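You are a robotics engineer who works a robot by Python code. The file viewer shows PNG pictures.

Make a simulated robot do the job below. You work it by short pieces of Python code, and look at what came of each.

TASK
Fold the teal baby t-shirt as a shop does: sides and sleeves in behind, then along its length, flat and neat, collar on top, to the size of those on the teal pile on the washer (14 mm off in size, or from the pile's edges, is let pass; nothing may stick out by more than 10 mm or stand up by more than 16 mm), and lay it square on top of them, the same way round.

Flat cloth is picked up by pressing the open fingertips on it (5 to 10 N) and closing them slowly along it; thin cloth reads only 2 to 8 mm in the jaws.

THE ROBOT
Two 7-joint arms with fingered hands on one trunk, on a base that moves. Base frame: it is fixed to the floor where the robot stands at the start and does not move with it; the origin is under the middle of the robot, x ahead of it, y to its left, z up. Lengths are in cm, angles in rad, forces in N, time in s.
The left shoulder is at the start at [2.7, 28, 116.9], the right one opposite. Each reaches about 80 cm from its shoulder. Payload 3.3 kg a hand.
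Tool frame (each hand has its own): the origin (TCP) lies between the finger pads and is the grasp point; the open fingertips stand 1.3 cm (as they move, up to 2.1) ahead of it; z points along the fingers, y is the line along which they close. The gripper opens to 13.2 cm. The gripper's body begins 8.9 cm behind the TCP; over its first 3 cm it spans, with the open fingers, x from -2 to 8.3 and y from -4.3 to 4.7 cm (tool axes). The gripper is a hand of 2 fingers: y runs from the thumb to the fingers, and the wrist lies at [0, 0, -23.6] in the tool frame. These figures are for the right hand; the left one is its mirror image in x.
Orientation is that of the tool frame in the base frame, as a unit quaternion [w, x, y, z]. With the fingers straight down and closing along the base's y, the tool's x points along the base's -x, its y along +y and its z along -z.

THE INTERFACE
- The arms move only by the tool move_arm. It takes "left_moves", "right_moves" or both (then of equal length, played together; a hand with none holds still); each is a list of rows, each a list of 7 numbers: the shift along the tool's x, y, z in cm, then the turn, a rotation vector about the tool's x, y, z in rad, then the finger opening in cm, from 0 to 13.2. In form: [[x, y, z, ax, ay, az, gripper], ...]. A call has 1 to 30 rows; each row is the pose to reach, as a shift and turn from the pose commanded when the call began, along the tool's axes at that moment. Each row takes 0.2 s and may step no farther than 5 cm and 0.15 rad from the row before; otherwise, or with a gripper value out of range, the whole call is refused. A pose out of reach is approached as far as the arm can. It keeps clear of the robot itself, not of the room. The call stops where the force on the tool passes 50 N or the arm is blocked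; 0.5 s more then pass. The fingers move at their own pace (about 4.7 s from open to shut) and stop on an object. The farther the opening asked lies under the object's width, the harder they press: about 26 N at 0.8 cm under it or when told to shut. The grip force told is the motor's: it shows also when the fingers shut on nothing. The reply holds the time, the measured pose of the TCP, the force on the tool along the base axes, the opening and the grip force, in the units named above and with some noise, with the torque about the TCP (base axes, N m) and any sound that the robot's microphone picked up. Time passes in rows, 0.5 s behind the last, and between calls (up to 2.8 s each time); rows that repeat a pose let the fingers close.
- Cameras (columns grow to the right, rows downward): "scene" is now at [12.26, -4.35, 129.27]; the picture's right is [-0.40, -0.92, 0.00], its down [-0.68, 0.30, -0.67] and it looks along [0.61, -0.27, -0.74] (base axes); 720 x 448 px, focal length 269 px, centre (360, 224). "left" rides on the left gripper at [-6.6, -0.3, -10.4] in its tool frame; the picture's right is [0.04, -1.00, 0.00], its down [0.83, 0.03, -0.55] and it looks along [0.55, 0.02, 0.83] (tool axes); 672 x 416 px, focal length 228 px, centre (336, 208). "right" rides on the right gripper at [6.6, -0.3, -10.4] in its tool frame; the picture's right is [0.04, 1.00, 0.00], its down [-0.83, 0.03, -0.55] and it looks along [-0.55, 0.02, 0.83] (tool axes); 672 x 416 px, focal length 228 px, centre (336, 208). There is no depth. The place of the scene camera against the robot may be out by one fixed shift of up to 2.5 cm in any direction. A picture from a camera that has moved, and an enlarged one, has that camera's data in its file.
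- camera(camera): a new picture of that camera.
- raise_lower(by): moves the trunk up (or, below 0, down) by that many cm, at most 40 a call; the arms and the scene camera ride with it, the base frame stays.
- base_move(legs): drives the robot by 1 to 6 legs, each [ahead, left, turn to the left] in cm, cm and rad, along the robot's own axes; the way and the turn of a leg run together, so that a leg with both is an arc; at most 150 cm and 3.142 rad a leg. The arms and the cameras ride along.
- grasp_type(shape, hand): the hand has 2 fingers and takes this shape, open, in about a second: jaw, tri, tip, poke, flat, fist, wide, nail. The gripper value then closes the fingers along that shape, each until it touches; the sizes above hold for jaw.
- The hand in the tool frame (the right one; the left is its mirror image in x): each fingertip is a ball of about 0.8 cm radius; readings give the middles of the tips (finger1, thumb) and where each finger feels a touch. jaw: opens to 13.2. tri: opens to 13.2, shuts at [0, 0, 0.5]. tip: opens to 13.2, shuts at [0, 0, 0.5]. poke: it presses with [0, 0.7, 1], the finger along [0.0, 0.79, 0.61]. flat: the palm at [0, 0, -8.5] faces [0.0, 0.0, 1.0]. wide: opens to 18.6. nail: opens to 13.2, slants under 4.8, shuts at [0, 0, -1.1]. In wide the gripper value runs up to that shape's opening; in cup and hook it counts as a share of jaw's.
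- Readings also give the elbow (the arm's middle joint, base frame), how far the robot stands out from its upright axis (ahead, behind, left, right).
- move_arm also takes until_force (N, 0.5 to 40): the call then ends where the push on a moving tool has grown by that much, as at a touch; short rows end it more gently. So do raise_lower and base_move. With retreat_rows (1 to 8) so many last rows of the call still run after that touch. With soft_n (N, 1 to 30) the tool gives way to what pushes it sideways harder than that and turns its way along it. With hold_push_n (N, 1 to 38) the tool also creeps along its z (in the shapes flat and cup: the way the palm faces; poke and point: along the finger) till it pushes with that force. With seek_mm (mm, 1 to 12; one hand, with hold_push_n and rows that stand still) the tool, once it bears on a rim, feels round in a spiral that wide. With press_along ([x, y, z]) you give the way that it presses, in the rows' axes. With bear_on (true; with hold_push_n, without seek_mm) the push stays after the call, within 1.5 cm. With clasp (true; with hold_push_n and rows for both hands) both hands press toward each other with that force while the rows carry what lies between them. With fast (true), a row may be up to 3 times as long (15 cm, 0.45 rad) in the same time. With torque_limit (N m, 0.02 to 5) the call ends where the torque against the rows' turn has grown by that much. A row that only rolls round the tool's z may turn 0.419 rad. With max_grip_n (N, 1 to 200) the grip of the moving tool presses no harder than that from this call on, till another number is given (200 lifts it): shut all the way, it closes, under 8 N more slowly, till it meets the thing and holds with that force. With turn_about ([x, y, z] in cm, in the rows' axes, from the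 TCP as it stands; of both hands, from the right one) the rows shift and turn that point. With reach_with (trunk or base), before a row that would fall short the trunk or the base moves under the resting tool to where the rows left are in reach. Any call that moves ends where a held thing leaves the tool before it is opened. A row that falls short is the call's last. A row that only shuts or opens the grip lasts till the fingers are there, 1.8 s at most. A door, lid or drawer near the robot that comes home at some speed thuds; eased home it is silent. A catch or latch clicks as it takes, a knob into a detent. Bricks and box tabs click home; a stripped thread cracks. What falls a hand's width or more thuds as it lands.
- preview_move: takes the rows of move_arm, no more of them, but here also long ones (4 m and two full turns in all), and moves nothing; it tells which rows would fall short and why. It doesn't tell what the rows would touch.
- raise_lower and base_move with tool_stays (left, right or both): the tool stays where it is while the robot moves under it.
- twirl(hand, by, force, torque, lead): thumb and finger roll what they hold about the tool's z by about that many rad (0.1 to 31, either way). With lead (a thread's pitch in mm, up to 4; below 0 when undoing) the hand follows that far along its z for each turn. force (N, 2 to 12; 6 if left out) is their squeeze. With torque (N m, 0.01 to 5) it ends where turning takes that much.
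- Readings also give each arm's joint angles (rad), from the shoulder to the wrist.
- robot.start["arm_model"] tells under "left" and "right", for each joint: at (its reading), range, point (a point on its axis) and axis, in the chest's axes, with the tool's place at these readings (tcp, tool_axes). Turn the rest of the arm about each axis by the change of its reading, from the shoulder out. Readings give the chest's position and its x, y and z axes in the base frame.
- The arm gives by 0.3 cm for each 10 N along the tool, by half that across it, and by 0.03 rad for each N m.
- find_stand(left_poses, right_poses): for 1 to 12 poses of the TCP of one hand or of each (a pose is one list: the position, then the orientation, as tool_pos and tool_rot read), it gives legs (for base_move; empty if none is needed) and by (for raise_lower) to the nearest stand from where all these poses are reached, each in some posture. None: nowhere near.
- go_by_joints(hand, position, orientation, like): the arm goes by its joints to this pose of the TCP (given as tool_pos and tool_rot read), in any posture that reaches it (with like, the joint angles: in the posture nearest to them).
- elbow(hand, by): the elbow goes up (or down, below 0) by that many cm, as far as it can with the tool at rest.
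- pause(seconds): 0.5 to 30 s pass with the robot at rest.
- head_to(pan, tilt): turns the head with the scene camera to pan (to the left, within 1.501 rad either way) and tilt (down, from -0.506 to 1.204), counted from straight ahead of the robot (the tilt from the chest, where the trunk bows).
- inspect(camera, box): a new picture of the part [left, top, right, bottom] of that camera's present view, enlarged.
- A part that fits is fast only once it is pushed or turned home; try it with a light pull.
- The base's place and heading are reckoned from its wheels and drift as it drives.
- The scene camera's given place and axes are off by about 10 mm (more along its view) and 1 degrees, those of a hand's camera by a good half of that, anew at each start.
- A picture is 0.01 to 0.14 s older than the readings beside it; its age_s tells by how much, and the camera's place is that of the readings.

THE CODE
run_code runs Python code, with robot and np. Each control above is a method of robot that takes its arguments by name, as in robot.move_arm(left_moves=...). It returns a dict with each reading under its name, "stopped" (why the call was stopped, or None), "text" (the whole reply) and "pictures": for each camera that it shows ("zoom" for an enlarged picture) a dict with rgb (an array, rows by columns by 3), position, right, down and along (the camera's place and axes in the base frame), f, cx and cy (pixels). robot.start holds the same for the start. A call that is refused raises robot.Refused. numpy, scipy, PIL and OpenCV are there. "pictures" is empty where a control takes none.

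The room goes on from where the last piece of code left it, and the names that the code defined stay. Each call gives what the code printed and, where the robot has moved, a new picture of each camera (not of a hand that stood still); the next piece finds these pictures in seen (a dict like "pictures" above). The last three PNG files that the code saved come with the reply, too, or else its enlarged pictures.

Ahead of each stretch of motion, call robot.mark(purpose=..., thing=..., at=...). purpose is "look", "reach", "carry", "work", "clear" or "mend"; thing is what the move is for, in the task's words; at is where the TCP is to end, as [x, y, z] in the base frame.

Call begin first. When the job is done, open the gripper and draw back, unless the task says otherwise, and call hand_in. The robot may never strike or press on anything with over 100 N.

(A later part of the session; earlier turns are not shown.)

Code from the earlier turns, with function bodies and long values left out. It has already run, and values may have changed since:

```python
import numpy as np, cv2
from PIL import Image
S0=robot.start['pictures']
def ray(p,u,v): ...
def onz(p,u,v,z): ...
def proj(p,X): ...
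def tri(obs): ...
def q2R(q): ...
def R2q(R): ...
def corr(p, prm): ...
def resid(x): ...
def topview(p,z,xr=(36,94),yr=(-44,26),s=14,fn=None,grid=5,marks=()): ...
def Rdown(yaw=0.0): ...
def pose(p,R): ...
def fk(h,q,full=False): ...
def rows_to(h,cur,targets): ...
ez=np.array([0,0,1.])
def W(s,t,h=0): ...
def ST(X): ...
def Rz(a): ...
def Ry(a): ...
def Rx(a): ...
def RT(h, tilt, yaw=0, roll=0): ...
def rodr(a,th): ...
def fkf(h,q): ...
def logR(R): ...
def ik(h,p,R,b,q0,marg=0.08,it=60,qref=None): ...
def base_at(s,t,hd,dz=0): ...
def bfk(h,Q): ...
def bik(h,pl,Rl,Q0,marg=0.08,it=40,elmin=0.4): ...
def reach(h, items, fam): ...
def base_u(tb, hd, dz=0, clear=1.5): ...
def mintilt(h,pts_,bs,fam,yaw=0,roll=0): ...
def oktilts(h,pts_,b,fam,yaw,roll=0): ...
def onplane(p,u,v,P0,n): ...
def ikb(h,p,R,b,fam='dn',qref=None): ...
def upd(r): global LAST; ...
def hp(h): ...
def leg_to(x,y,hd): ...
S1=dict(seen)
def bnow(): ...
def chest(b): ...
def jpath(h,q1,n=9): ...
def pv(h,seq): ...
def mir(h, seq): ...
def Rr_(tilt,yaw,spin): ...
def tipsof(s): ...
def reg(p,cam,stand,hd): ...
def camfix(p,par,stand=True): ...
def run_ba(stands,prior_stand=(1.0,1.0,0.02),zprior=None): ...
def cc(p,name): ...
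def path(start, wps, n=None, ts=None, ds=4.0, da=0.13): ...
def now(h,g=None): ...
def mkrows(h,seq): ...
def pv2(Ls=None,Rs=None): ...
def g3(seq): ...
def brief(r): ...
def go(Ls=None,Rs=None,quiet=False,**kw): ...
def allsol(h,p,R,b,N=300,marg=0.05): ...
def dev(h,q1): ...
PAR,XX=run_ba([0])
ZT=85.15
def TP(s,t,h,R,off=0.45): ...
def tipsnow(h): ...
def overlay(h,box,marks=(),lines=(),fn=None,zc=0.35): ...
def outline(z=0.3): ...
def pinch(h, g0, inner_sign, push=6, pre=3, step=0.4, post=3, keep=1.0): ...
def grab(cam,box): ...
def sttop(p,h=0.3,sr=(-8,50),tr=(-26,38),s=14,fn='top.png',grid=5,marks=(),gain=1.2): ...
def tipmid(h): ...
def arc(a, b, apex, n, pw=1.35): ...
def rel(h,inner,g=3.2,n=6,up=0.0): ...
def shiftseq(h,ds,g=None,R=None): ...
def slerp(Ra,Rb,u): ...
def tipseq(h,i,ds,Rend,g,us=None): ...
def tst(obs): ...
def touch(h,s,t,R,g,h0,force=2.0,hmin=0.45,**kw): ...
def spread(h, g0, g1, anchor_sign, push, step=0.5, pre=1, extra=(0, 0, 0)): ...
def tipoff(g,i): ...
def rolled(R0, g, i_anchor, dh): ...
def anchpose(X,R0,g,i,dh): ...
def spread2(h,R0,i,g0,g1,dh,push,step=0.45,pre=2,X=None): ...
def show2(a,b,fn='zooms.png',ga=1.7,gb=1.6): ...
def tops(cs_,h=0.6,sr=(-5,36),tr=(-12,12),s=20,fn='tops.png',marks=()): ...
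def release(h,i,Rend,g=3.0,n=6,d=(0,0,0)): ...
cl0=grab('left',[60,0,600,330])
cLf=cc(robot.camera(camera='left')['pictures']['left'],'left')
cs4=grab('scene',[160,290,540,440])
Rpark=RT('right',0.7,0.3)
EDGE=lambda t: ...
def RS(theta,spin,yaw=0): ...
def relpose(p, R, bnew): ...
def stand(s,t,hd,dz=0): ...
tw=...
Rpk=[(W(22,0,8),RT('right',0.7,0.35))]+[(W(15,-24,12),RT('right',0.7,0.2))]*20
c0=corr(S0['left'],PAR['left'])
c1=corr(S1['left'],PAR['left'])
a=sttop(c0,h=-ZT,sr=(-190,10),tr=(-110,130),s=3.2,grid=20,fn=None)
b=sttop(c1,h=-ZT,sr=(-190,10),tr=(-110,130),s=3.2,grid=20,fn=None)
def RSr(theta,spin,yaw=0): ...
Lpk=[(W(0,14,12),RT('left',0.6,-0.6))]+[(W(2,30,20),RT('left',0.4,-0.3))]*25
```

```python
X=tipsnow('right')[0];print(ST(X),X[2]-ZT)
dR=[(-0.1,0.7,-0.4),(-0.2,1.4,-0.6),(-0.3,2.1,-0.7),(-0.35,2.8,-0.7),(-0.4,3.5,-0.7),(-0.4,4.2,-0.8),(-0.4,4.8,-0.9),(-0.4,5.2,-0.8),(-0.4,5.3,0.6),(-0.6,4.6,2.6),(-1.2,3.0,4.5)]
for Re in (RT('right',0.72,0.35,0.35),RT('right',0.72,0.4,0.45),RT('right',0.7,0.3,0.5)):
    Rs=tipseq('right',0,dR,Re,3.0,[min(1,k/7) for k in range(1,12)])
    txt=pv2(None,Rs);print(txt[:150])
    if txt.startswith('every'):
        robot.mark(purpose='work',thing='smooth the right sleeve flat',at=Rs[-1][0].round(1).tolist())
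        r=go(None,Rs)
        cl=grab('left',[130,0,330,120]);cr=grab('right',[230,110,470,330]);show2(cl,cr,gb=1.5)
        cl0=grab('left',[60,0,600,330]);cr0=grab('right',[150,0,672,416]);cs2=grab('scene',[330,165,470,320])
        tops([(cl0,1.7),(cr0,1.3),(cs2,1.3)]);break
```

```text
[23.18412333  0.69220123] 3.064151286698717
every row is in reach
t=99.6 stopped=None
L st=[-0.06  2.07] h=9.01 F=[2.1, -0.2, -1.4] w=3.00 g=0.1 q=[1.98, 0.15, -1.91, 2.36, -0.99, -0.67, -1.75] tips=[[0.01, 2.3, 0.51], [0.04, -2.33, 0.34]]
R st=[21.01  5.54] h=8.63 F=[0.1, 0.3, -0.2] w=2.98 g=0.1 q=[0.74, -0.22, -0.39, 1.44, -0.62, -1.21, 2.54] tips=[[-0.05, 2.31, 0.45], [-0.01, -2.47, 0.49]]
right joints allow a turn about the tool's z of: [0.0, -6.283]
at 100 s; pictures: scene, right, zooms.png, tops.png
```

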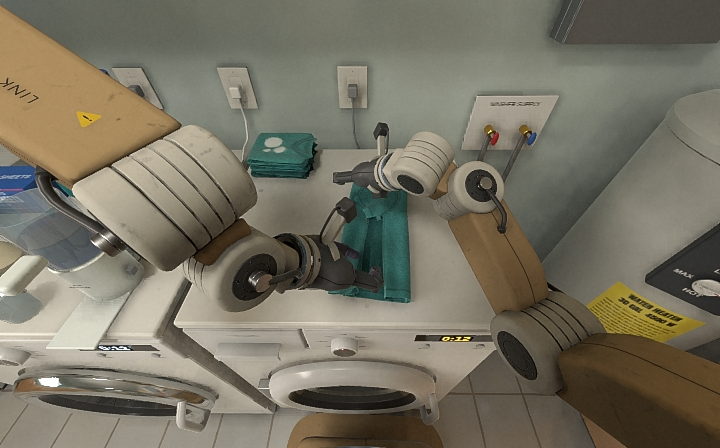

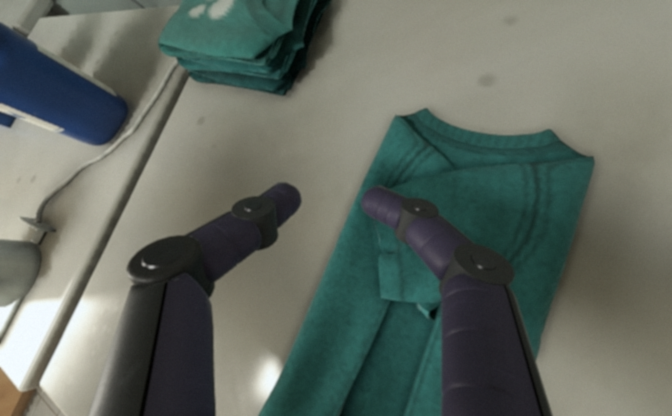

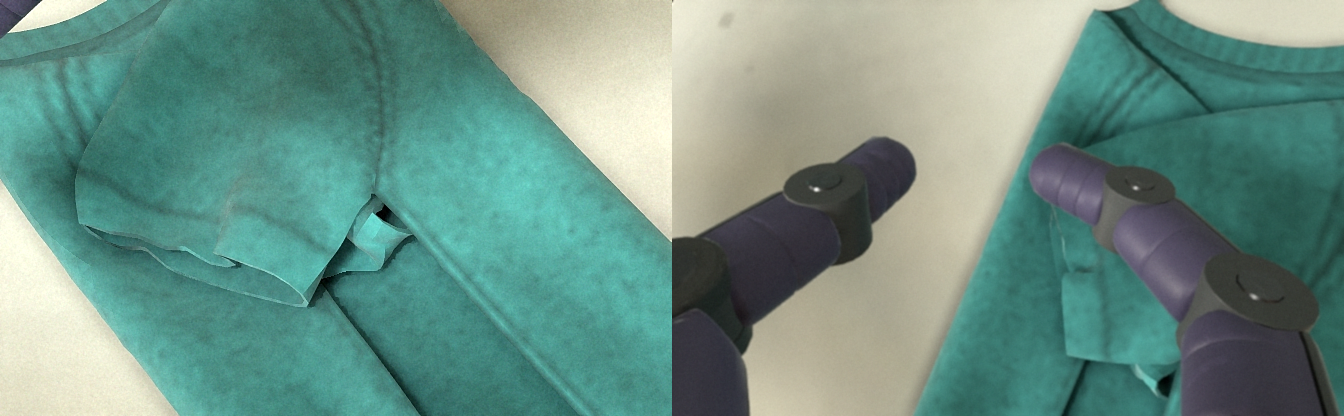

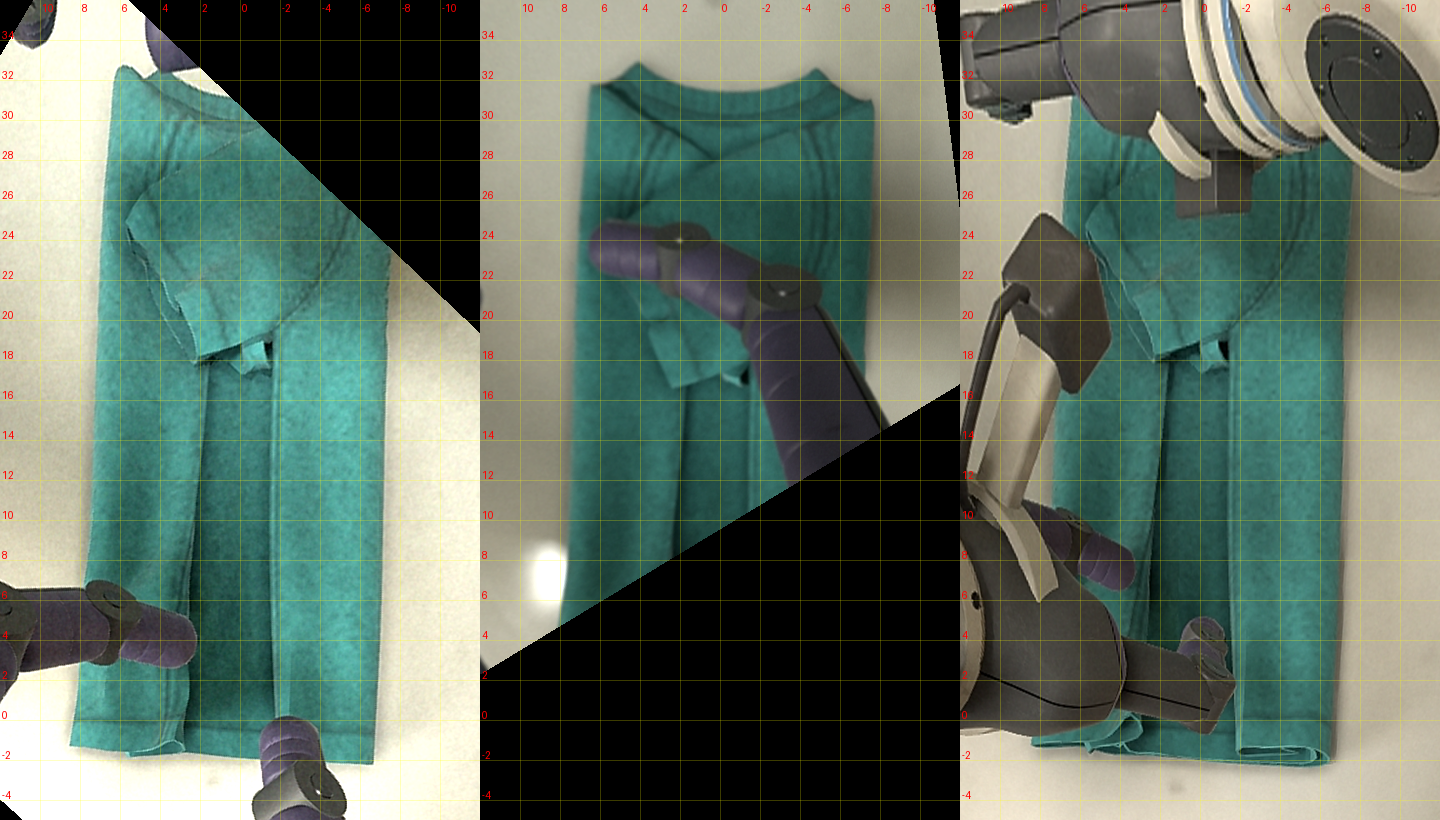

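```python
Rt0=RT('left',0.55,-1.60)
n=14
Ls=path(now('left'),[(W(4,0,9),RT('left',0.65,-1.05),7.4),(TP(11,-4.3,3.2,Rt0),Rt0,7.4)],n=n,ts=[6,14]);Ls=[(p,R,7.4) for p,R,g in Ls]
Rs=path(now('right'),[(W(20,-6,11),RT('right',0.7,0.3,0.15),3),(W(17,-24,13),RT('right',0.7,0.15),3.0)],n=n,ts=[4,10]);Rs=path(now('right'),[(W(20,-6,11),RT('right',0.7,0.3,0.15),3),(W(17,-24,13),RT('right',0.7,0.15),3.0)],n=10,ts=[4,10]);Rs+= [Rs[-1]]*4
def twist(C0,C1,y0,dy,t0,t1,h,g,n=20,hand='left'):
    sm=lambda x:np.clip(x,0,1)**2*(3-2*np.clip(x,0,1));out=[]
    for k in range(1,n+1):
        u=k/n;a=0.5*(sm(u/0.8)+min(1,u/0.8));b=np.interp(u,[0,0.3,0.55,0.8,0.95,1],[0,0.06,0.24,0.62,0.96,1])
        R=RT(hand,t0+(t1-t0)*u,y0+dy*a);out.append((TP(C0[0]+(C1[0]-C0[0])*b,C0[1]+(C1[1]-C0[1])*a,h,R),R,g))
    return out
tws=twist((11,-4.3),(1.8,6.5),-1.60,1.672,0.55,0.45,1.1,7.4)
txt=pv2(Ls+[(TP(11,-4.3,1.1,Rt0),Rt0,7.4)]+tws[1::2],Rs+[Rs[-1]]*11);print(txt)
if txt.startswith('every'):
    robot.mark(purpose='reach',thing='folded strip of the teal t-shirt',at=Ls[-1][0].round(1).tolist())
    r=go(Ls,Rs);print([(ST(X).round(2),round(X[2]-ZT,2)) for X in tipsnow('left')])
    cs2=grab('scene',[310,165,470,320]);cl0=grab('left',[0,0,672,416]);cr0=grab('right',[0,0,400,416])
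    tops([(cl0,1.7),(cr0,1.3),(cs2,1.3)],marks=[ST(X) for X in tipsnow('left')])
```

```text
right hand would fall short: row 4, 5, 6, 7, 8, 9, 10, 11, 12, 13, 14, 15, 16, 17, 18, 19, 20, 21, 22, 23, 24, 25 (row 4: the arm would meet the robot's body; short by 3.0 cm and 0.052 rad; another posture of the arm reaches the last pose; with reach_with the robot looks for a place from which the rows are in reach)
at 100 s; pictures: scene
```

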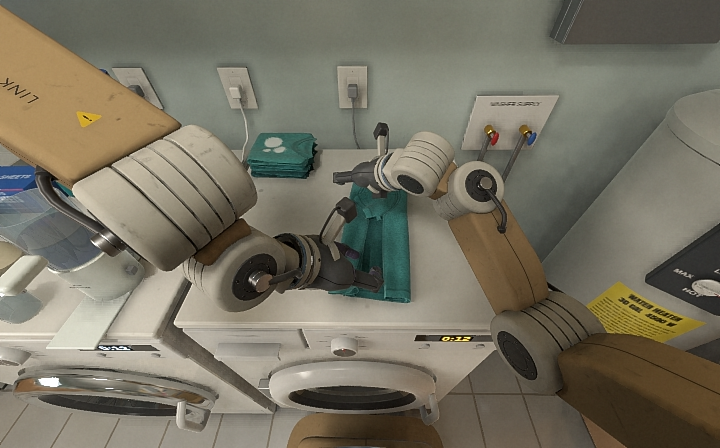

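```python
opts=[]
for (s1,h1,tl,yw,rl) in ((23,11,0.7,0.15,0.0),(23,11,0.7,0.0,0.1),(22,12,0.8,0.0,0.2),(24,12,0.8,0.2,0.3),(20,11,0.6,0.0,0.0),(24,11,0.7,0.3,0.0),(20,12,0.9,-0.1,0.1)):
    Re=RT('right',tl,yw,rl)
    Rs=path(now('right'),[(W(s1,-8,h1),slerp(hp('right')[1],Re,0.6),3),(W(s1-2,-26,h1),Re,3.0)],n=10,ts=[4,10]);Rs+=[Rs[-1]]*4
    txt=pv2(Ls+[(TP(11,-4.3,1.1,Rt0),Rt0,7.4)]+tws[1::2],Rs+[Rs[-1]]*11);print(s1,h1,tl,yw,rl,txt[:170])
    if txt.startswith('every'): opts.append(Rs)
```

```text
23 11 0.7 0.15 0.0 right hand would fall short: row 5, 6, 7, 8, 9, 10, 11, 12, 13, 14, 15, 16, 17, 18, 19, 20, 21, 22, 23, 24, 25 (row 5: the arm would meet the robot's body; short by 1.1 c
23 11 0.7 0.0 0.1 right hand would fall short: row 5 (row 5: the arm would meet the robot's body; short by 0.8 cm and 0.0 rad; another posture of the arm reaches the last pose; with reach_
22 12 0.8 0.0 0.2 right hand would fall short: row 5, 6, 7, 8, 9, 10, 11, 12, 13, 14, 15, 16, 17, 18, 19, 20, 21, 22, 23, 24, 25 (row 5: the arm would meet the robot's body; short by 2.0 c
24 12 0.8 0.2 0.3 right hand would fall short: row 6, 7, 8, 9, 10, 11, 12, 13, 14, 15, 16, 17, 18, 19, 20, 21, 22, 23, 24, 25 (row 6: the arm would meet the robot's body; short by 3.0 cm a
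20 11 0.6 0.0 0.0 right hand would fall short: row 3, 4, 5, 6, 7, 8, 9, 10, 11, 12, 13, 14, 15, 16, 17, 18, 19, 20, 21, 22, 23, 24, 25 (row 3: the arm would meet the robot's body; short by
24 11 0.7 0.3 0.0 right hand would fall short: row 6, 7, 8, 9, 10, 11, 12, 13, 14, 15, 16, 17, 18, 19, 20, 21, 22, 23, 24, 25 (row 6: the arm would meet the robot's body; short by 2.1 cm a
20 12 0.9 -0.1 0.1 every row is in reach
at 100 s; pictures: scene
```

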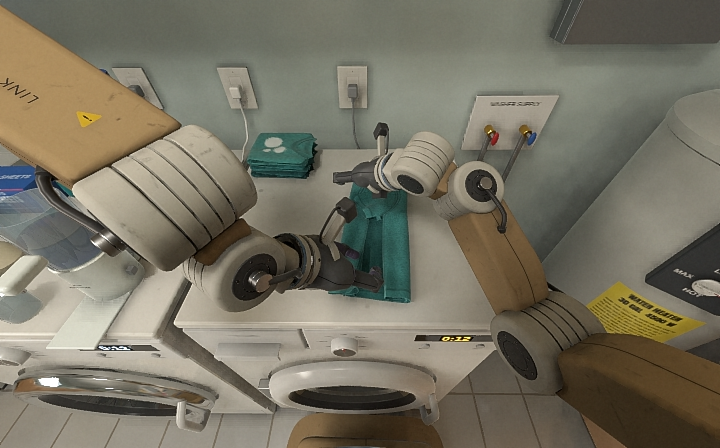

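```python
Rs=opts[0]
robot.mark(purpose='reach',thing='folded strip of the teal t-shirt',at=Ls[-1][0].round(1).tolist())
r=go(Ls,Rs);print([(ST(X).round(2),round(X[2]-ZT,2)) for X in tipsnow('left')])
cs2=grab('scene',[310,165,470,320]);cl0=grab('left',[0,0,672,416]);cr0=grab('right',[0,0,400,416])
tops([(cl0,1.7),(cr0,1.3),(cs2,1.3)],marks=[ST(X) for X in tipsnow('left')])
```

```text
t=103.5 stopped=None
L st=[10.97 -4.15] h=3.62 F=[1.5, -0.1, 0.0] w=7.39 g=0.1 q=[1.91, -0.09, -2.41, 1.2, -0.17, 0.6, -3.0] tips=[[0.03, 4.48, 0.5], [0.03, -4.5, 0.55]]
R st=[ 18.13 -26.  ] h=12.03 F=[0.2, 0.0, 0.1] w=2.98 g=0.0 q=[0.49, -0.16, 0.24, 2.12, -0.73, -1.68, 2.16] tips=[[-0.05, 2.31, 0.45], [-0.01, -2.47, 0.49]]
left joints allow a turn about the tool's z of: [0.0, -6.283]
right joints allow a turn about the tool's z of: [1.047, -0.524]
[(array([15.44, -4.51]), np.float64(3.17)), (array([ 6.46, -4.28]), np.float64(3.15))]
at 104 s; pictures: scene, right, left, tops.png
```

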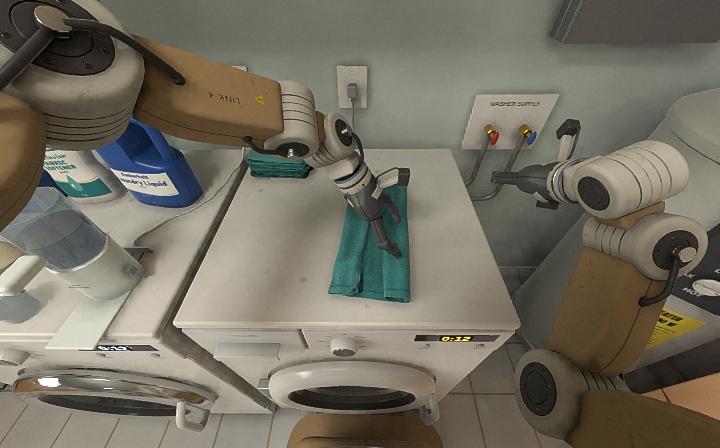

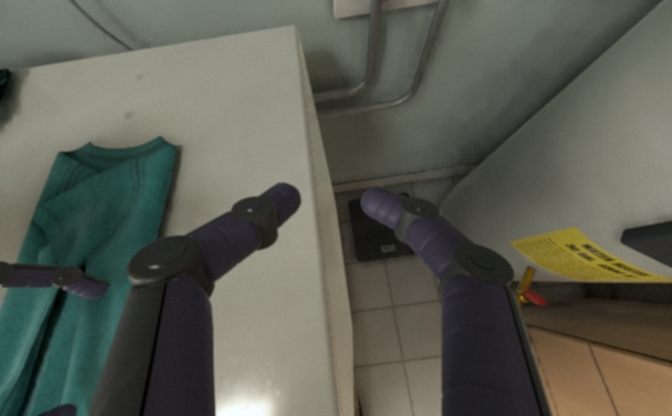

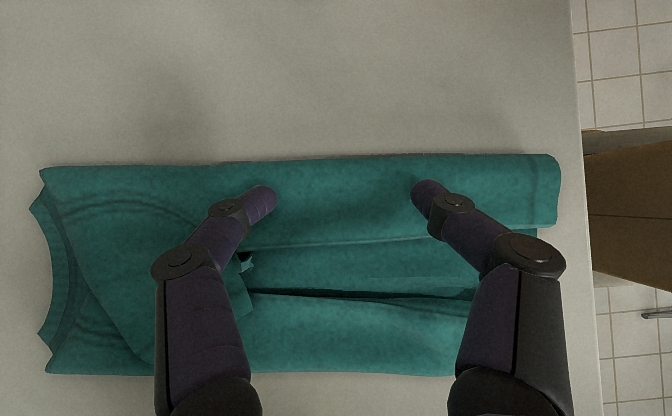

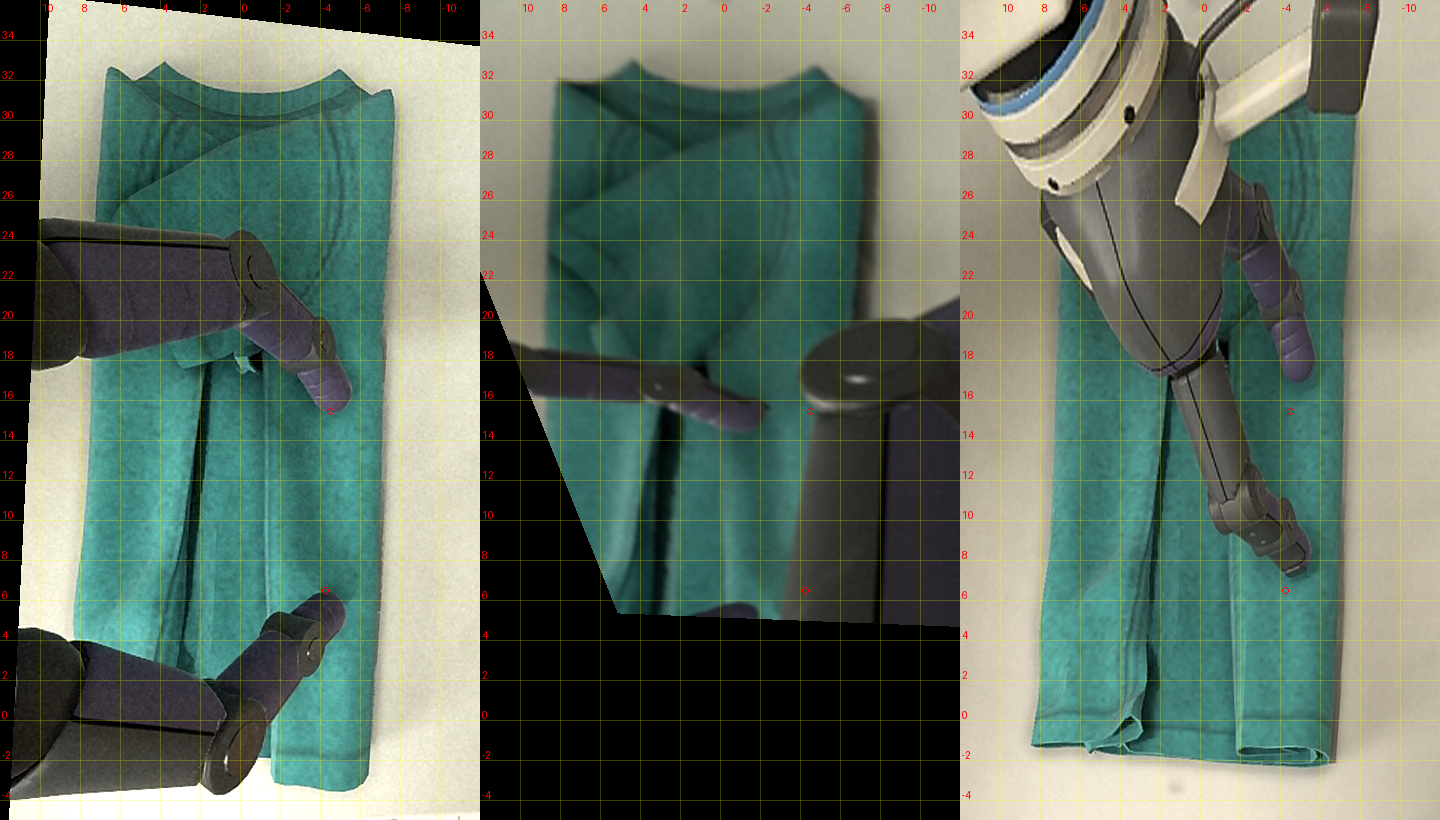

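```python
robot.mark(purpose='reach',thing='folded strip of the teal t-shirt',at=TP(11,-4.3,1.1,Rt0).round(1).tolist())
touch('left',11,-4.3,Rt0,7.4,(2.4,1.8,1.45),force=3)
m=tipmid('left');print([(ST(X).round(2),round(X[2]-ZT,2)) for X in tipsnow('left')])
tws=twist((m[0],m[1]),(1.8,6.5),-1.60,1.672,0.55,0.45,m[2],7.4,n=22)
tws=[now('left',7.4)]*2+tws
txt=pv2(tws);print(txt)
if txt.startswith('every'):
    robot.mark(purpose='carry',thing='slide the folded strip to the front edge',at=tws[-1][0].round(1).tolist())
    al=(hp('left')[1].T@np.array([0,0,-1.])).tolist()
    r=go(tws,hold_push_n=6,press_along=al);print([(ST(X).round(2),round(X[2]-ZT,2)) for X in tipsnow('left')])
    cs2=grab('scene',[180,220,450,380]);cl0=grab('left',[0,0,672,416])
    E=[[(EDGE(t),t) for t in (-12,32)],[(EDGE(t)-3.5,t) for t in (-12,32)]]
    a=sttop(cl0,h=0.6,sr=(-14,10),tr=(-12,32),s=22,grid=2,gain=1.6,fn=None,marks=E);b=sttop(cs2,h=0.6,sr=(-14,10),tr=(-12,32),s=22,grid=2,gain=1.3,fn=None,marks=E)
    Image.fromarray(np.vstack([np.array(a),np.array(b)])).save('tops.png')
```

```text
touch True [11.02 -4.31  1.08] [1.4, -1.2, 2.1]
[(array([15.55, -4.42]), np.float64(1.12)), (array([ 6.49, -4.2 ]), np.float64(1.04))]
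every row is in reach
t=110.8 stopped=None
L st=[1.64 6.53] h=1.50 F=[2.2, 0.7, 4.3] w=7.60 g=0.0 q=[2.0, -0.2, -2.08, 1.98, -1.15, -0.23, -0.96] tips=[[0.0, 4.61, 0.53], [0.0, -4.5, 0.48]]
R st=[ 18.14 -26.  ] h=12.04 F=[-0.1, 0.2, 0.2] w=2.98 g=0.1 q=[0.49, -0.16, 0.24, 2.12, -0.73, -1.68, 2.16] tips=[[-0.05, 2.31, 0.45], [-0.01, -2.47, 0.49]]
left joints allow a turn about the tool's z of: [1.047, -4.014]
[(array([ 1.54, 11.14]), np.float64(1.03)), (array([2.17, 2.06]), np.float64(1.06))]
at 111 s; pictures: scene, left, tops.png
```

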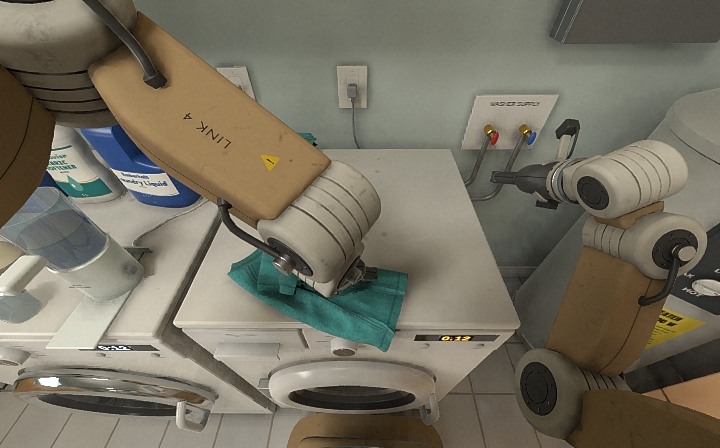

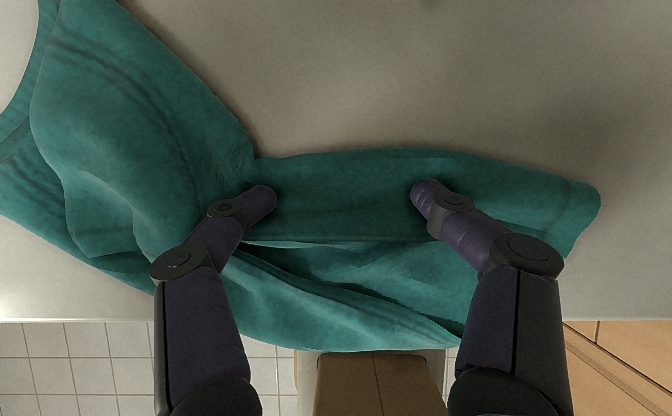

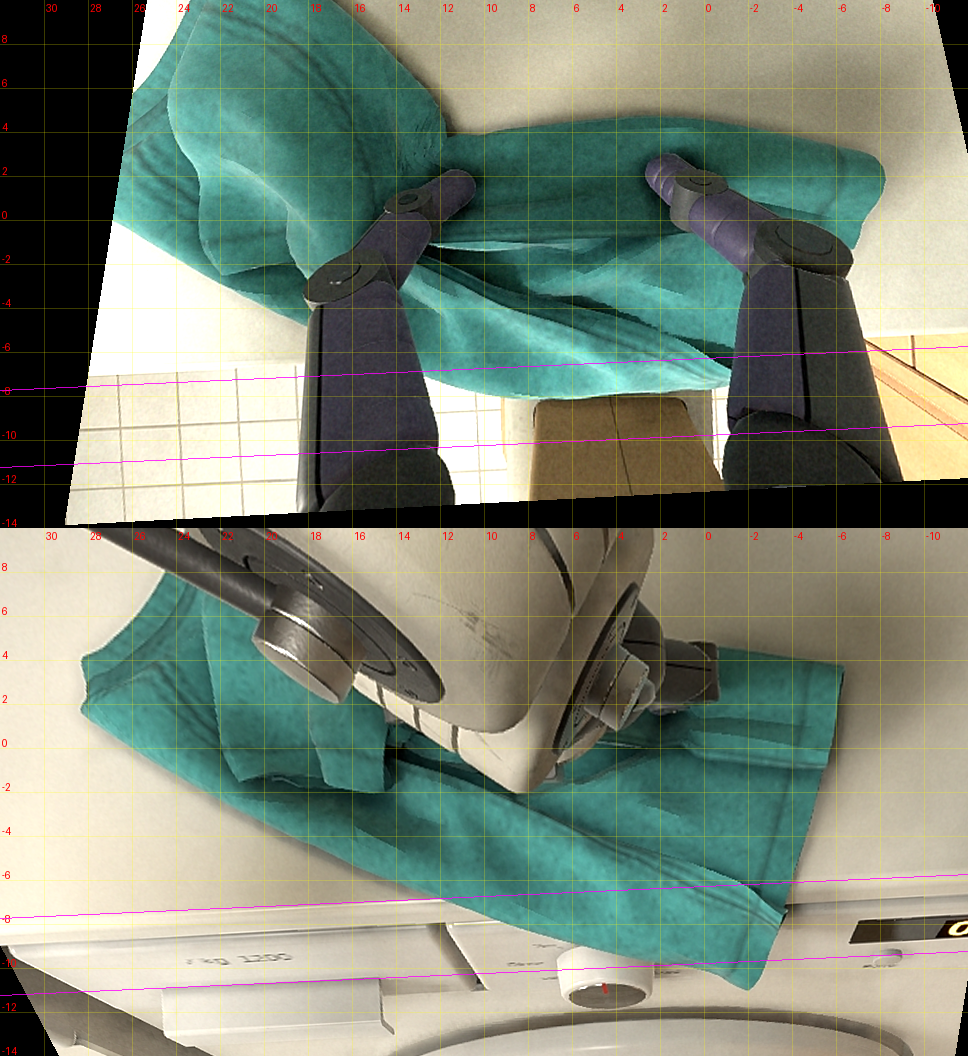

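```python
p,R=hp('left');Rc=RT('left',0.45,-0.4)
Ls=path(now('left',7.4),[(p+ez*3.5,R,7.4),(W(6,20,10),Rc,7.4)],n=9,ts=[3,9])
txt=pv2(Ls);print(txt)
if txt.startswith('every'):
    robot.mark(purpose='mend',thing='collar end of the bent strip',at=Ls[-1][0].round(1).tolist())
    r=go(Ls)
    cs2=grab('scene',[190,200,450,380]);cl0=grab('left',[0,0,672,416])
    def tops2(cs_,sr=(-14,18),tr=(-12,32),h=0.6,s=20,marks=None):
        E=[[(EDGE(t),t) for t in (-26,34)]]+(marks or [])
        Image.fromarray(np.vstack([np.array(sttop(c,h=h,sr=sr,tr=tr,s=s,grid=2,gain=g,fn=None,marks=E)) for c,g in cs_])).save('tops.png')
    tops2([(cl0,1.6),(cs2,1.3)])
```

```text
every row is in reach
t=113.6 stopped=None
L st=[ 5.92 20.06] h=9.74 F=[1.3, 0.0, -1.3] w=7.45 g=0.0 q=[2.2, 0.6, -2.12, 2.21, -0.94, -0.12, -2.01] tips=[[0.0, 4.54, 0.49], [0.0, -4.5, 0.48]]
R st=[ 18.14 -25.92] h=12.04 F=[0.1, 0.1, 0.2] w=2.98 g=0.2 q=[0.5, -0.16, 0.24, 2.12, -0.73, -1.68, 2.16] tips=[[-0.05, 2.31, 0.45], [-0.01, -2.47, 0.49]]
left joints allow a turn about the tool's z of: [1.047, -5.061]
at 114 s; pictures: scene, left, tops.png
```

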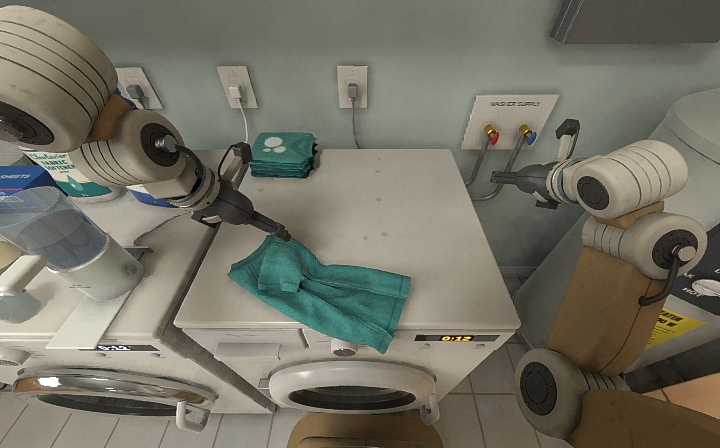

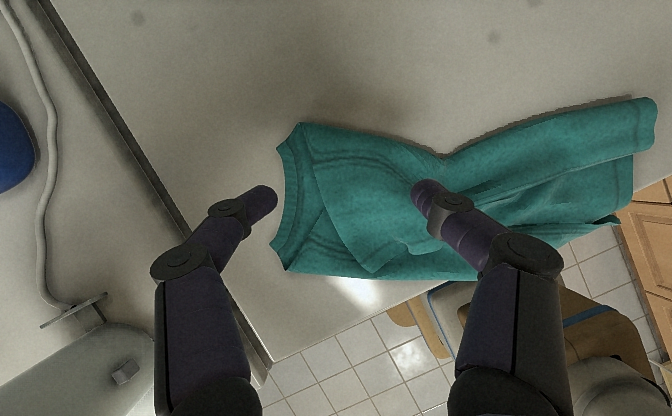

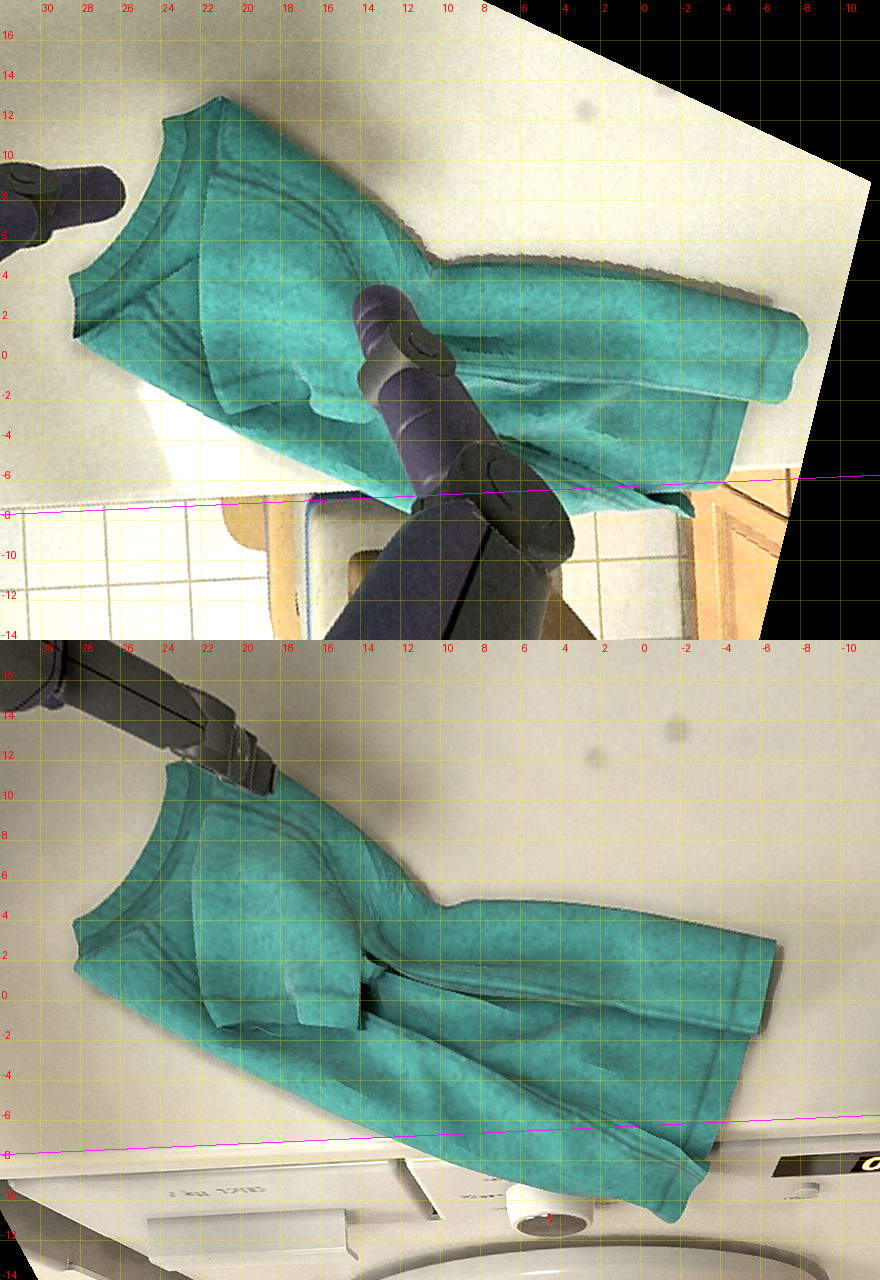

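```python
def endpose(h,near,far,tilt,hh,dh=0.0):
    near=np.array(near,float);far=np.array(far,float);d=far-near;g=np.linalg.norm(d)-1.6;c=(near+far)/2
    yaw=np.arctan2(d[1],d[0])+np.pi/2;R=RT(h,tilt,yaw)
    if dh: R=rolled(R,g,1 if h=='right' else 0,dh)
    return (TP(c[0],c[1],hh,R),R,float(g))
Ln0,Lf0,Ln1,Lf1=(3.3,23.2),(9.7,19.3),(-5.9,24.6),(1.48,25.96)
Rn0,Rf0,Rn1,Rf1=(-4.3,-1.8),(1.5,-3.45),(1.2,-2.1),(7.1,-1.05)
def blend(A,B,n):
    return [(A[0]+(B[0]-A[0])*u,slerp(A[1],B[1],u),A[2]) for u in [0.5*(k/n+(k/n)**2*(3-2*k/n)) for k in range(1,n+1)]]
good=[]
for tl,tr_ in ((0.0,0.6),(-0.2,0.5),(0.2,0.4),(0.0,0.3),(-0.2,0.75),(0.1,0.9)):
    LA=endpose('left',Ln0,Lf0,tl,4);RA=endpose('right',Rn0,Rf0,tr_,4,0.13)
    Ls=path(now('left'),[(LA[0]+ez*4,slerp(hp('left')[1],LA[1],0.7),LA[2]),LA],n=16,ts=[10,16]);Rs=path(now('right'),[(W(6,-10,10),slerp(hp('right')[1],RA[1],0.7),RA[2]),RA],n=16,ts=[10,16])
    L0=endpose('left',Ln0,Lf0,tl,1.05);R0_=endpose('right',Rn0,Rf0,tr_,1.0,0.13);L1=endpose('left',Ln1,Lf1,tl,1.05);R1_=endpose('right',Rn1,Rf1,tr_,1.0,0.13)
    txt=pv2(Ls+[L0]+blend(L0,L1,6),Rs+[R0_]+blend(R0_,R1_,6));print(tl,tr_,txt[:330])
```

```text
0.0 0.6 right hand would fall short: row 9, 10, 11, 12, 13, 14, 15, 16, 17, 18, 19, 20, 21, 22, 23 (row 9: joint 6 at its end (1 is at the shoulder); short by 2.1 cm and 0.105 rad; another posture of the arm reaches the last pose; with reach_with the robot looks for a place from which the rows are in reach)
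-0.2 0.5 right hand would fall short: row 8, 9, 10, 11, 12, 13, 14, 15, 16, 17, 18, 19, 20, 21, 22, 23 (row 8: the arm would meet the robot's body; short by 1.7 cm and 0.087 rad; another posture of the arm reaches the last pose; with reach_with the robot looks for a place from which the rows are in reach)
0.2 0.4 right hand would fall short: row 7, 8, 9, 10, 11, 12, 13, 14, 15, 16, 17, 18, 19, 20, 21, 22, 23 (row 7: the arm would meet the robot's body; short by 1.2 cm and 0.07 rad; another posture of the arm reaches the last pose; with reach_with the robot looks for a place from which the rows are in reach)
0.0 0.3 right hand would fall short: row 6, 7, 8, 9, 10, 11, 12, 13, 14, 15, 16, 17, 18, 19, 20, 21, 22, 23 (row 6: the arm would meet the robot's body; short by 0.5 cm and 0.035 rad; another posture of the arm reaches the last pose; with reach_with the robot looks for a place from which the rows are in reach)
-0.2 0.75 right hand would fall short: row 9, 10, 11, 12, 13, 14, 15, 16, 17, 18, 19, 20, 21, 22, 23 (row 9: the arm would meet the robot's body; short by 0.8 cm and 0.035 rad; another posture of the arm reaches the last pose; with reach_with the robot looks for a place from which the rows are in reach)
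0.1 0.9 right hand would fall short: row 10, 11, 12, 13, 14, 15, 16, 17, 18, 19, 20, 21, 22, 23 (row 10: joint 6 at its end (1 is at the shoulder); short by 0.8 cm and 0.035 rad; another posture of the arm reaches the last pose; with reach_with the robot looks for a place from which the rows are in reach)
at 114 s; pictures: scene
```

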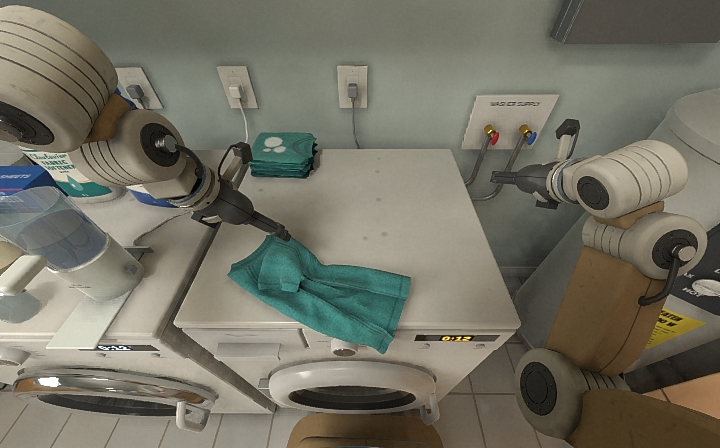

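```python
def relseq(seq,B): return [relpose(p,R,B)+(g,) for p,R,g in seq]
res=[]
for sb,tb,dz in ((-44,10,0),(-44,10,8),(-48,12,0),(-48,12,8),(-40,8,10),(-36,0,12),(-50,16,0)):
  B=stand(sb,tb,0.11,dz)
  for tl,tr_ in ((0.0,0.6),(0.0,0.85),(0.0,0.35)):
    LA=endpose('left',Ln0,Lf0,tl,4);RA=endpose('right',Rn0,Rf0,tr_,4,0.13)
    L0=endpose('left',Ln0,Lf0,tl,1.05);R0_=endpose('right',Rn0,Rf0,tr_,1.0,0.13);L1=endpose('left',Ln1,Lf1,tl,1.05);R1_=endpose('right',Rn1,Rf1,tr_,1.0,0.13)
    LA,L0,L1=relseq([LA,L0,L1],B);RA,R0_,R1_=relseq([RA,R0_,R1_],B)
    Ls=path(now('left'),[LA],n=10,ts=[10]);Rs=path(now('right'),[RA],n=10,ts=[10])
    try: txt=pv2(Ls+[L0]+blend(L0,L1,4),Rs+[R0_]+blend(R0_,R1_,4))
    except robot.Refused as ex: txt=str(ex)
    import re
    print(sb,tb,dz,tl,tr_,[ (m_[0],m_[1][:25],m_[2]) for m_ in re.findall(r'(left|right) hand would fall short: row ([\d, ]+) \(row \d+: ([^;]+);',txt)] or txt[:40])
```

```text
-44 10 0 0.0 0.6 [('right', '6, 7, 8, 9, 10, 11, 12, 1', "the arm would meet the robot's body")]
-44 10 0 0.0 0.85 [('right', '6, 7, 8, 9, 10, 11, 12, 1', "the arm would meet the robot's body")]
-44 10 0 0.0 0.35 [('right', '6, 7, 8, 9, 10, 11, 12, 1', "the arm would meet the robot's body")]
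-44 10 8 0.0 0.6 [('left', '11', "the arm would meet the robot's body"), ('right', '9, 10, 11, 12, 13, 14, 15', "the arm would meet the robot's body")]
-44 10 8 0.0 0.85 [('left', '11', "the arm would meet the robot's body"), ('right', '7, 8, 9, 10, 11, 12, 13, ', "the arm would meet the robot's body")]
-44 10 8 0.0 0.35 [('left', '11', "the arm would meet the robot's body"), ('right', '9, 10, 12', "the arm would meet the robot's body")]
-48 12 0 0.0 0.6 [('left', '9, 10, 11, 12, 13', "the arm would meet the robot's body"), ('right', '7, 8, 9, 10, 11, 12, 13, ', "the arm would meet the robot's body")]
-48 12 0 0.0 0.85 [('left', '9, 10, 11, 12, 13', "the arm would meet the robot's body"), ('right', '7, 8, 9, 10, 11, 12, 13, ', "the arm would meet the robot's body")]
-48 12 0 0.0 0.35 [('left', '9, 10, 11, 12, 13', "the arm would meet the robot's body"), ('right', '6, 7, 8, 9, 10, 11, 12, 1', 'joint 6 at its end (1 is at the shoulder)')]
-48 12 8 0.0 0.6 [('left', '9, 10, 11, 12, 13', "the arm would meet the robot's body"), ('right', '10, 11, 12', "the arm would meet the robot's body")]
-48 12 8 0.0 0.85 [('left', '9, 10, 11, 12, 13', "the arm would meet the robot's body"), ('right', '7, 8, 9, 10, 11, 12, 13, ', "the arm would meet the robot's body")]
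-48 12 8 0.0 0.35 [('left', '9, 10, 11, 12, 13', "the arm would meet the robot's body")]
-40 8 10 0.0 0.6 [('right', '10, 11, 12, 13, 14, 15', "the arm would meet the robot's body")]
-40 8 10 0.0 0.85 [('right', '7, 8, 9, 10, 11, 12, 13, ', "the arm would meet the robot's body")]
-40 8 10 0.0 0.35 [('right', '12, 15', "the arm would meet the robot's body")]
-36 0 12 0.0 0.6 [('right', '10, 11, 12, 13, 14, 15', "the arm would meet the robot's body")]
-36 0 12 0.0 0.85 [('right', '5, 6, 7, 8, 9, 10, 11, 12', "the arm would meet the robot's body")]
-36 0 12 0.0 0.35 [('right', '12, 13, 14, 15', "the arm would meet the robot's body")]
-50 16 0 0.0 0.6 [('left', '8, 9, 10, 11, 12, 13, 14', "the arm would meet the robot's body"), ('right', '7, 8, 9, 10, 11, 12, 13, ', "the arm would meet the robot's body")]
-50 16 0 0.0 0.85 [('left', '8, 9, 10, 11, 12, 13, 14', "the arm would meet the robot's body"), ('right', '7, 8, 9, 10, 11, 12, 13, ', "the arm would meet the robot's body")]
-50 16 0 0.0 0.35 [('left', '8, 9, 10, 11, 12, 13, 14', "the arm would meet the robot's body"), ('right', '7, 8, 9, 10, 11, 12, 13, ', 'joint 6 at its end (1 is at the shoulder)')]
at 114 s; pictures: scene
```

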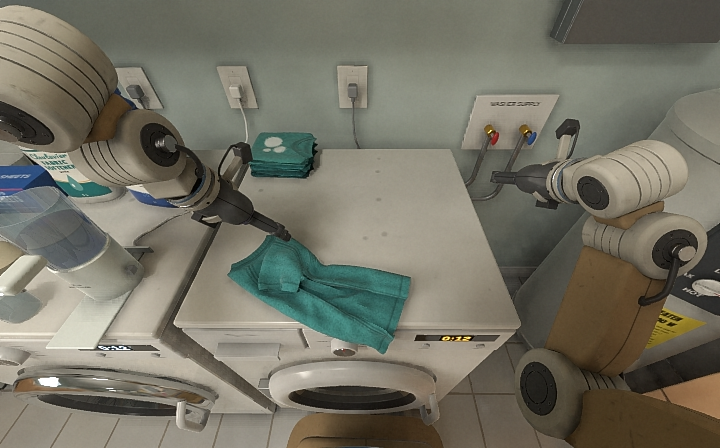

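```python
def short(txt): return [(m_[0],m_[1][:30],m_[2][-22:]) for m_ in re.findall(r'(left|right) hand would fall short: row ([\d, ]+) \(row \d+: ([^;]+);',txt)] or txt[:40]
def rpose(c,yaw,tilt,hh): R=RT('right',tilt,yaw);return (TP(c[0],c[1],hh,R),R,3.0)
for y0,y1,tr_ in ((0.3,0.7,0.7),(0.2,0.6,0.7),(0.3,0.7,0.85),(0.2,0.55,0.85),(0.3,0.7,0.55)):
    tl=0.0
    LA=endpose('left',Ln0,Lf0,tl,4);RA=rpose((1.2,-2.3),y0,tr_,4)
    Ls=path(now('left'),[(LA[0]+ez*4,slerp(hp('left')[1],LA[1],0.7),LA[2]),LA],n=13,ts=[9,13]);Rs=path(now('right'),[(W(8,-11,8),slerp(hp('right')[1],RA[1],0.6),3),RA],n=13,ts=[7,13])
    L0=endpose('left',Ln0,Lf0,tl,1.05);L1=endpose('left',Ln1,Lf1,tl,1.05);R0_=rpose((1.2,-2.3),y0,tr_,1.05);R1_=rpose((6.4,-0.4),y1,tr_,1.05)
    txt=pv2(Ls+[L0]+blend(L0,L1,6),Rs+[R0_]+blend(R0_,R1_,6));print(y0,y1,tr_,short(txt))
```

```text
0.3 0.7 0.7 every row is in reach
0.2 0.6 0.7 every row is in reach
0.3 0.7 0.85 [('right', '20', " meet the robot's body")]
0.2 0.55 0.85 every row is in reach
0.3 0.7 0.55 every row is in reach
at 114 s; pictures: scene
```

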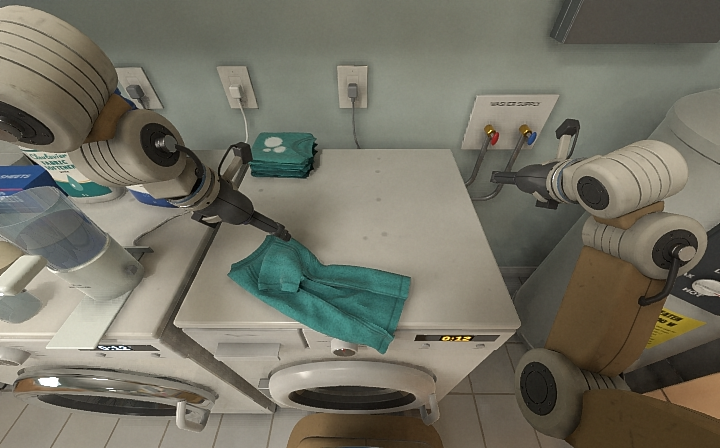

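```python
tl=0.0;tr_=0.65
LA=endpose('left',Ln0,Lf0,tl,3.6);RA=rpose((1.2,-2.3),0.3,tr_,3.6)
Ls=path(now('left'),[(LA[0]+ez*4,slerp(hp('left')[1],LA[1],0.7),LA[2]),LA],n=13,ts=[9,13]);Rs=path(now('right'),[(W(8,-11,8),slerp(hp('right')[1],RA[1],0.6),3),RA],n=13,ts=[7,13])
Ls=[(p,R,LA[2]) for p,R,g in Ls];Rs=[(p,R,3.0) for p,R,g in Rs]
txt=pv2(Ls,Rs);print(short(txt))
if txt.startswith('every'):
    robot.mark(purpose='mend',thing='both ends of the bent strip',at=LA[0].round(1).tolist())
    r=go(Ls,Rs);TT=[ST(X) for h in ('left','right') for X in tipsnow(h)];print(np.round(TT,2))
    cl0=grab('left',[0,0,672,416]);cr0=grab('right',[0,0,672,416]);tops2([(cl0,1.6),(cr0,1.3)],marks=TT,h=1.0)
```

```text
every row is in reach
t=117.5 stopped=None
L st=[ 6.58 21.24] h=4.07 F=[0.4, 0.2, 0.4] w=5.83 g=0.1 q=[1.96, 0.34, -2.06, 1.62, -1.19, 0.32, -0.89] tips=[[-0.05, 3.68, 0.5], [-0.01, -3.69, 0.5]]
R st=[ 0.98 -2.37] h=3.94 F=[0.0, 0.1, 0.1] w=2.98 g=0.0 q=[0.29, -0.11, -0.7, 2.22, -0.56, -1.93, 2.5] tips=[[-0.05, 2.31, 0.45], [-0.01, -2.47, 0.49]]
left joints allow a turn about the tool's z of: [2.269, -4.014]
right joints allow a turn about the tool's z of: [0.524, -0.175]
[[ 3.47 23.21]
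 [ 9.73 19.32]
 [ 1.89 -4.5 ]
 [ 0.53  0.08]]
at 118 s; pictures: scene, right, left, tops.png
```

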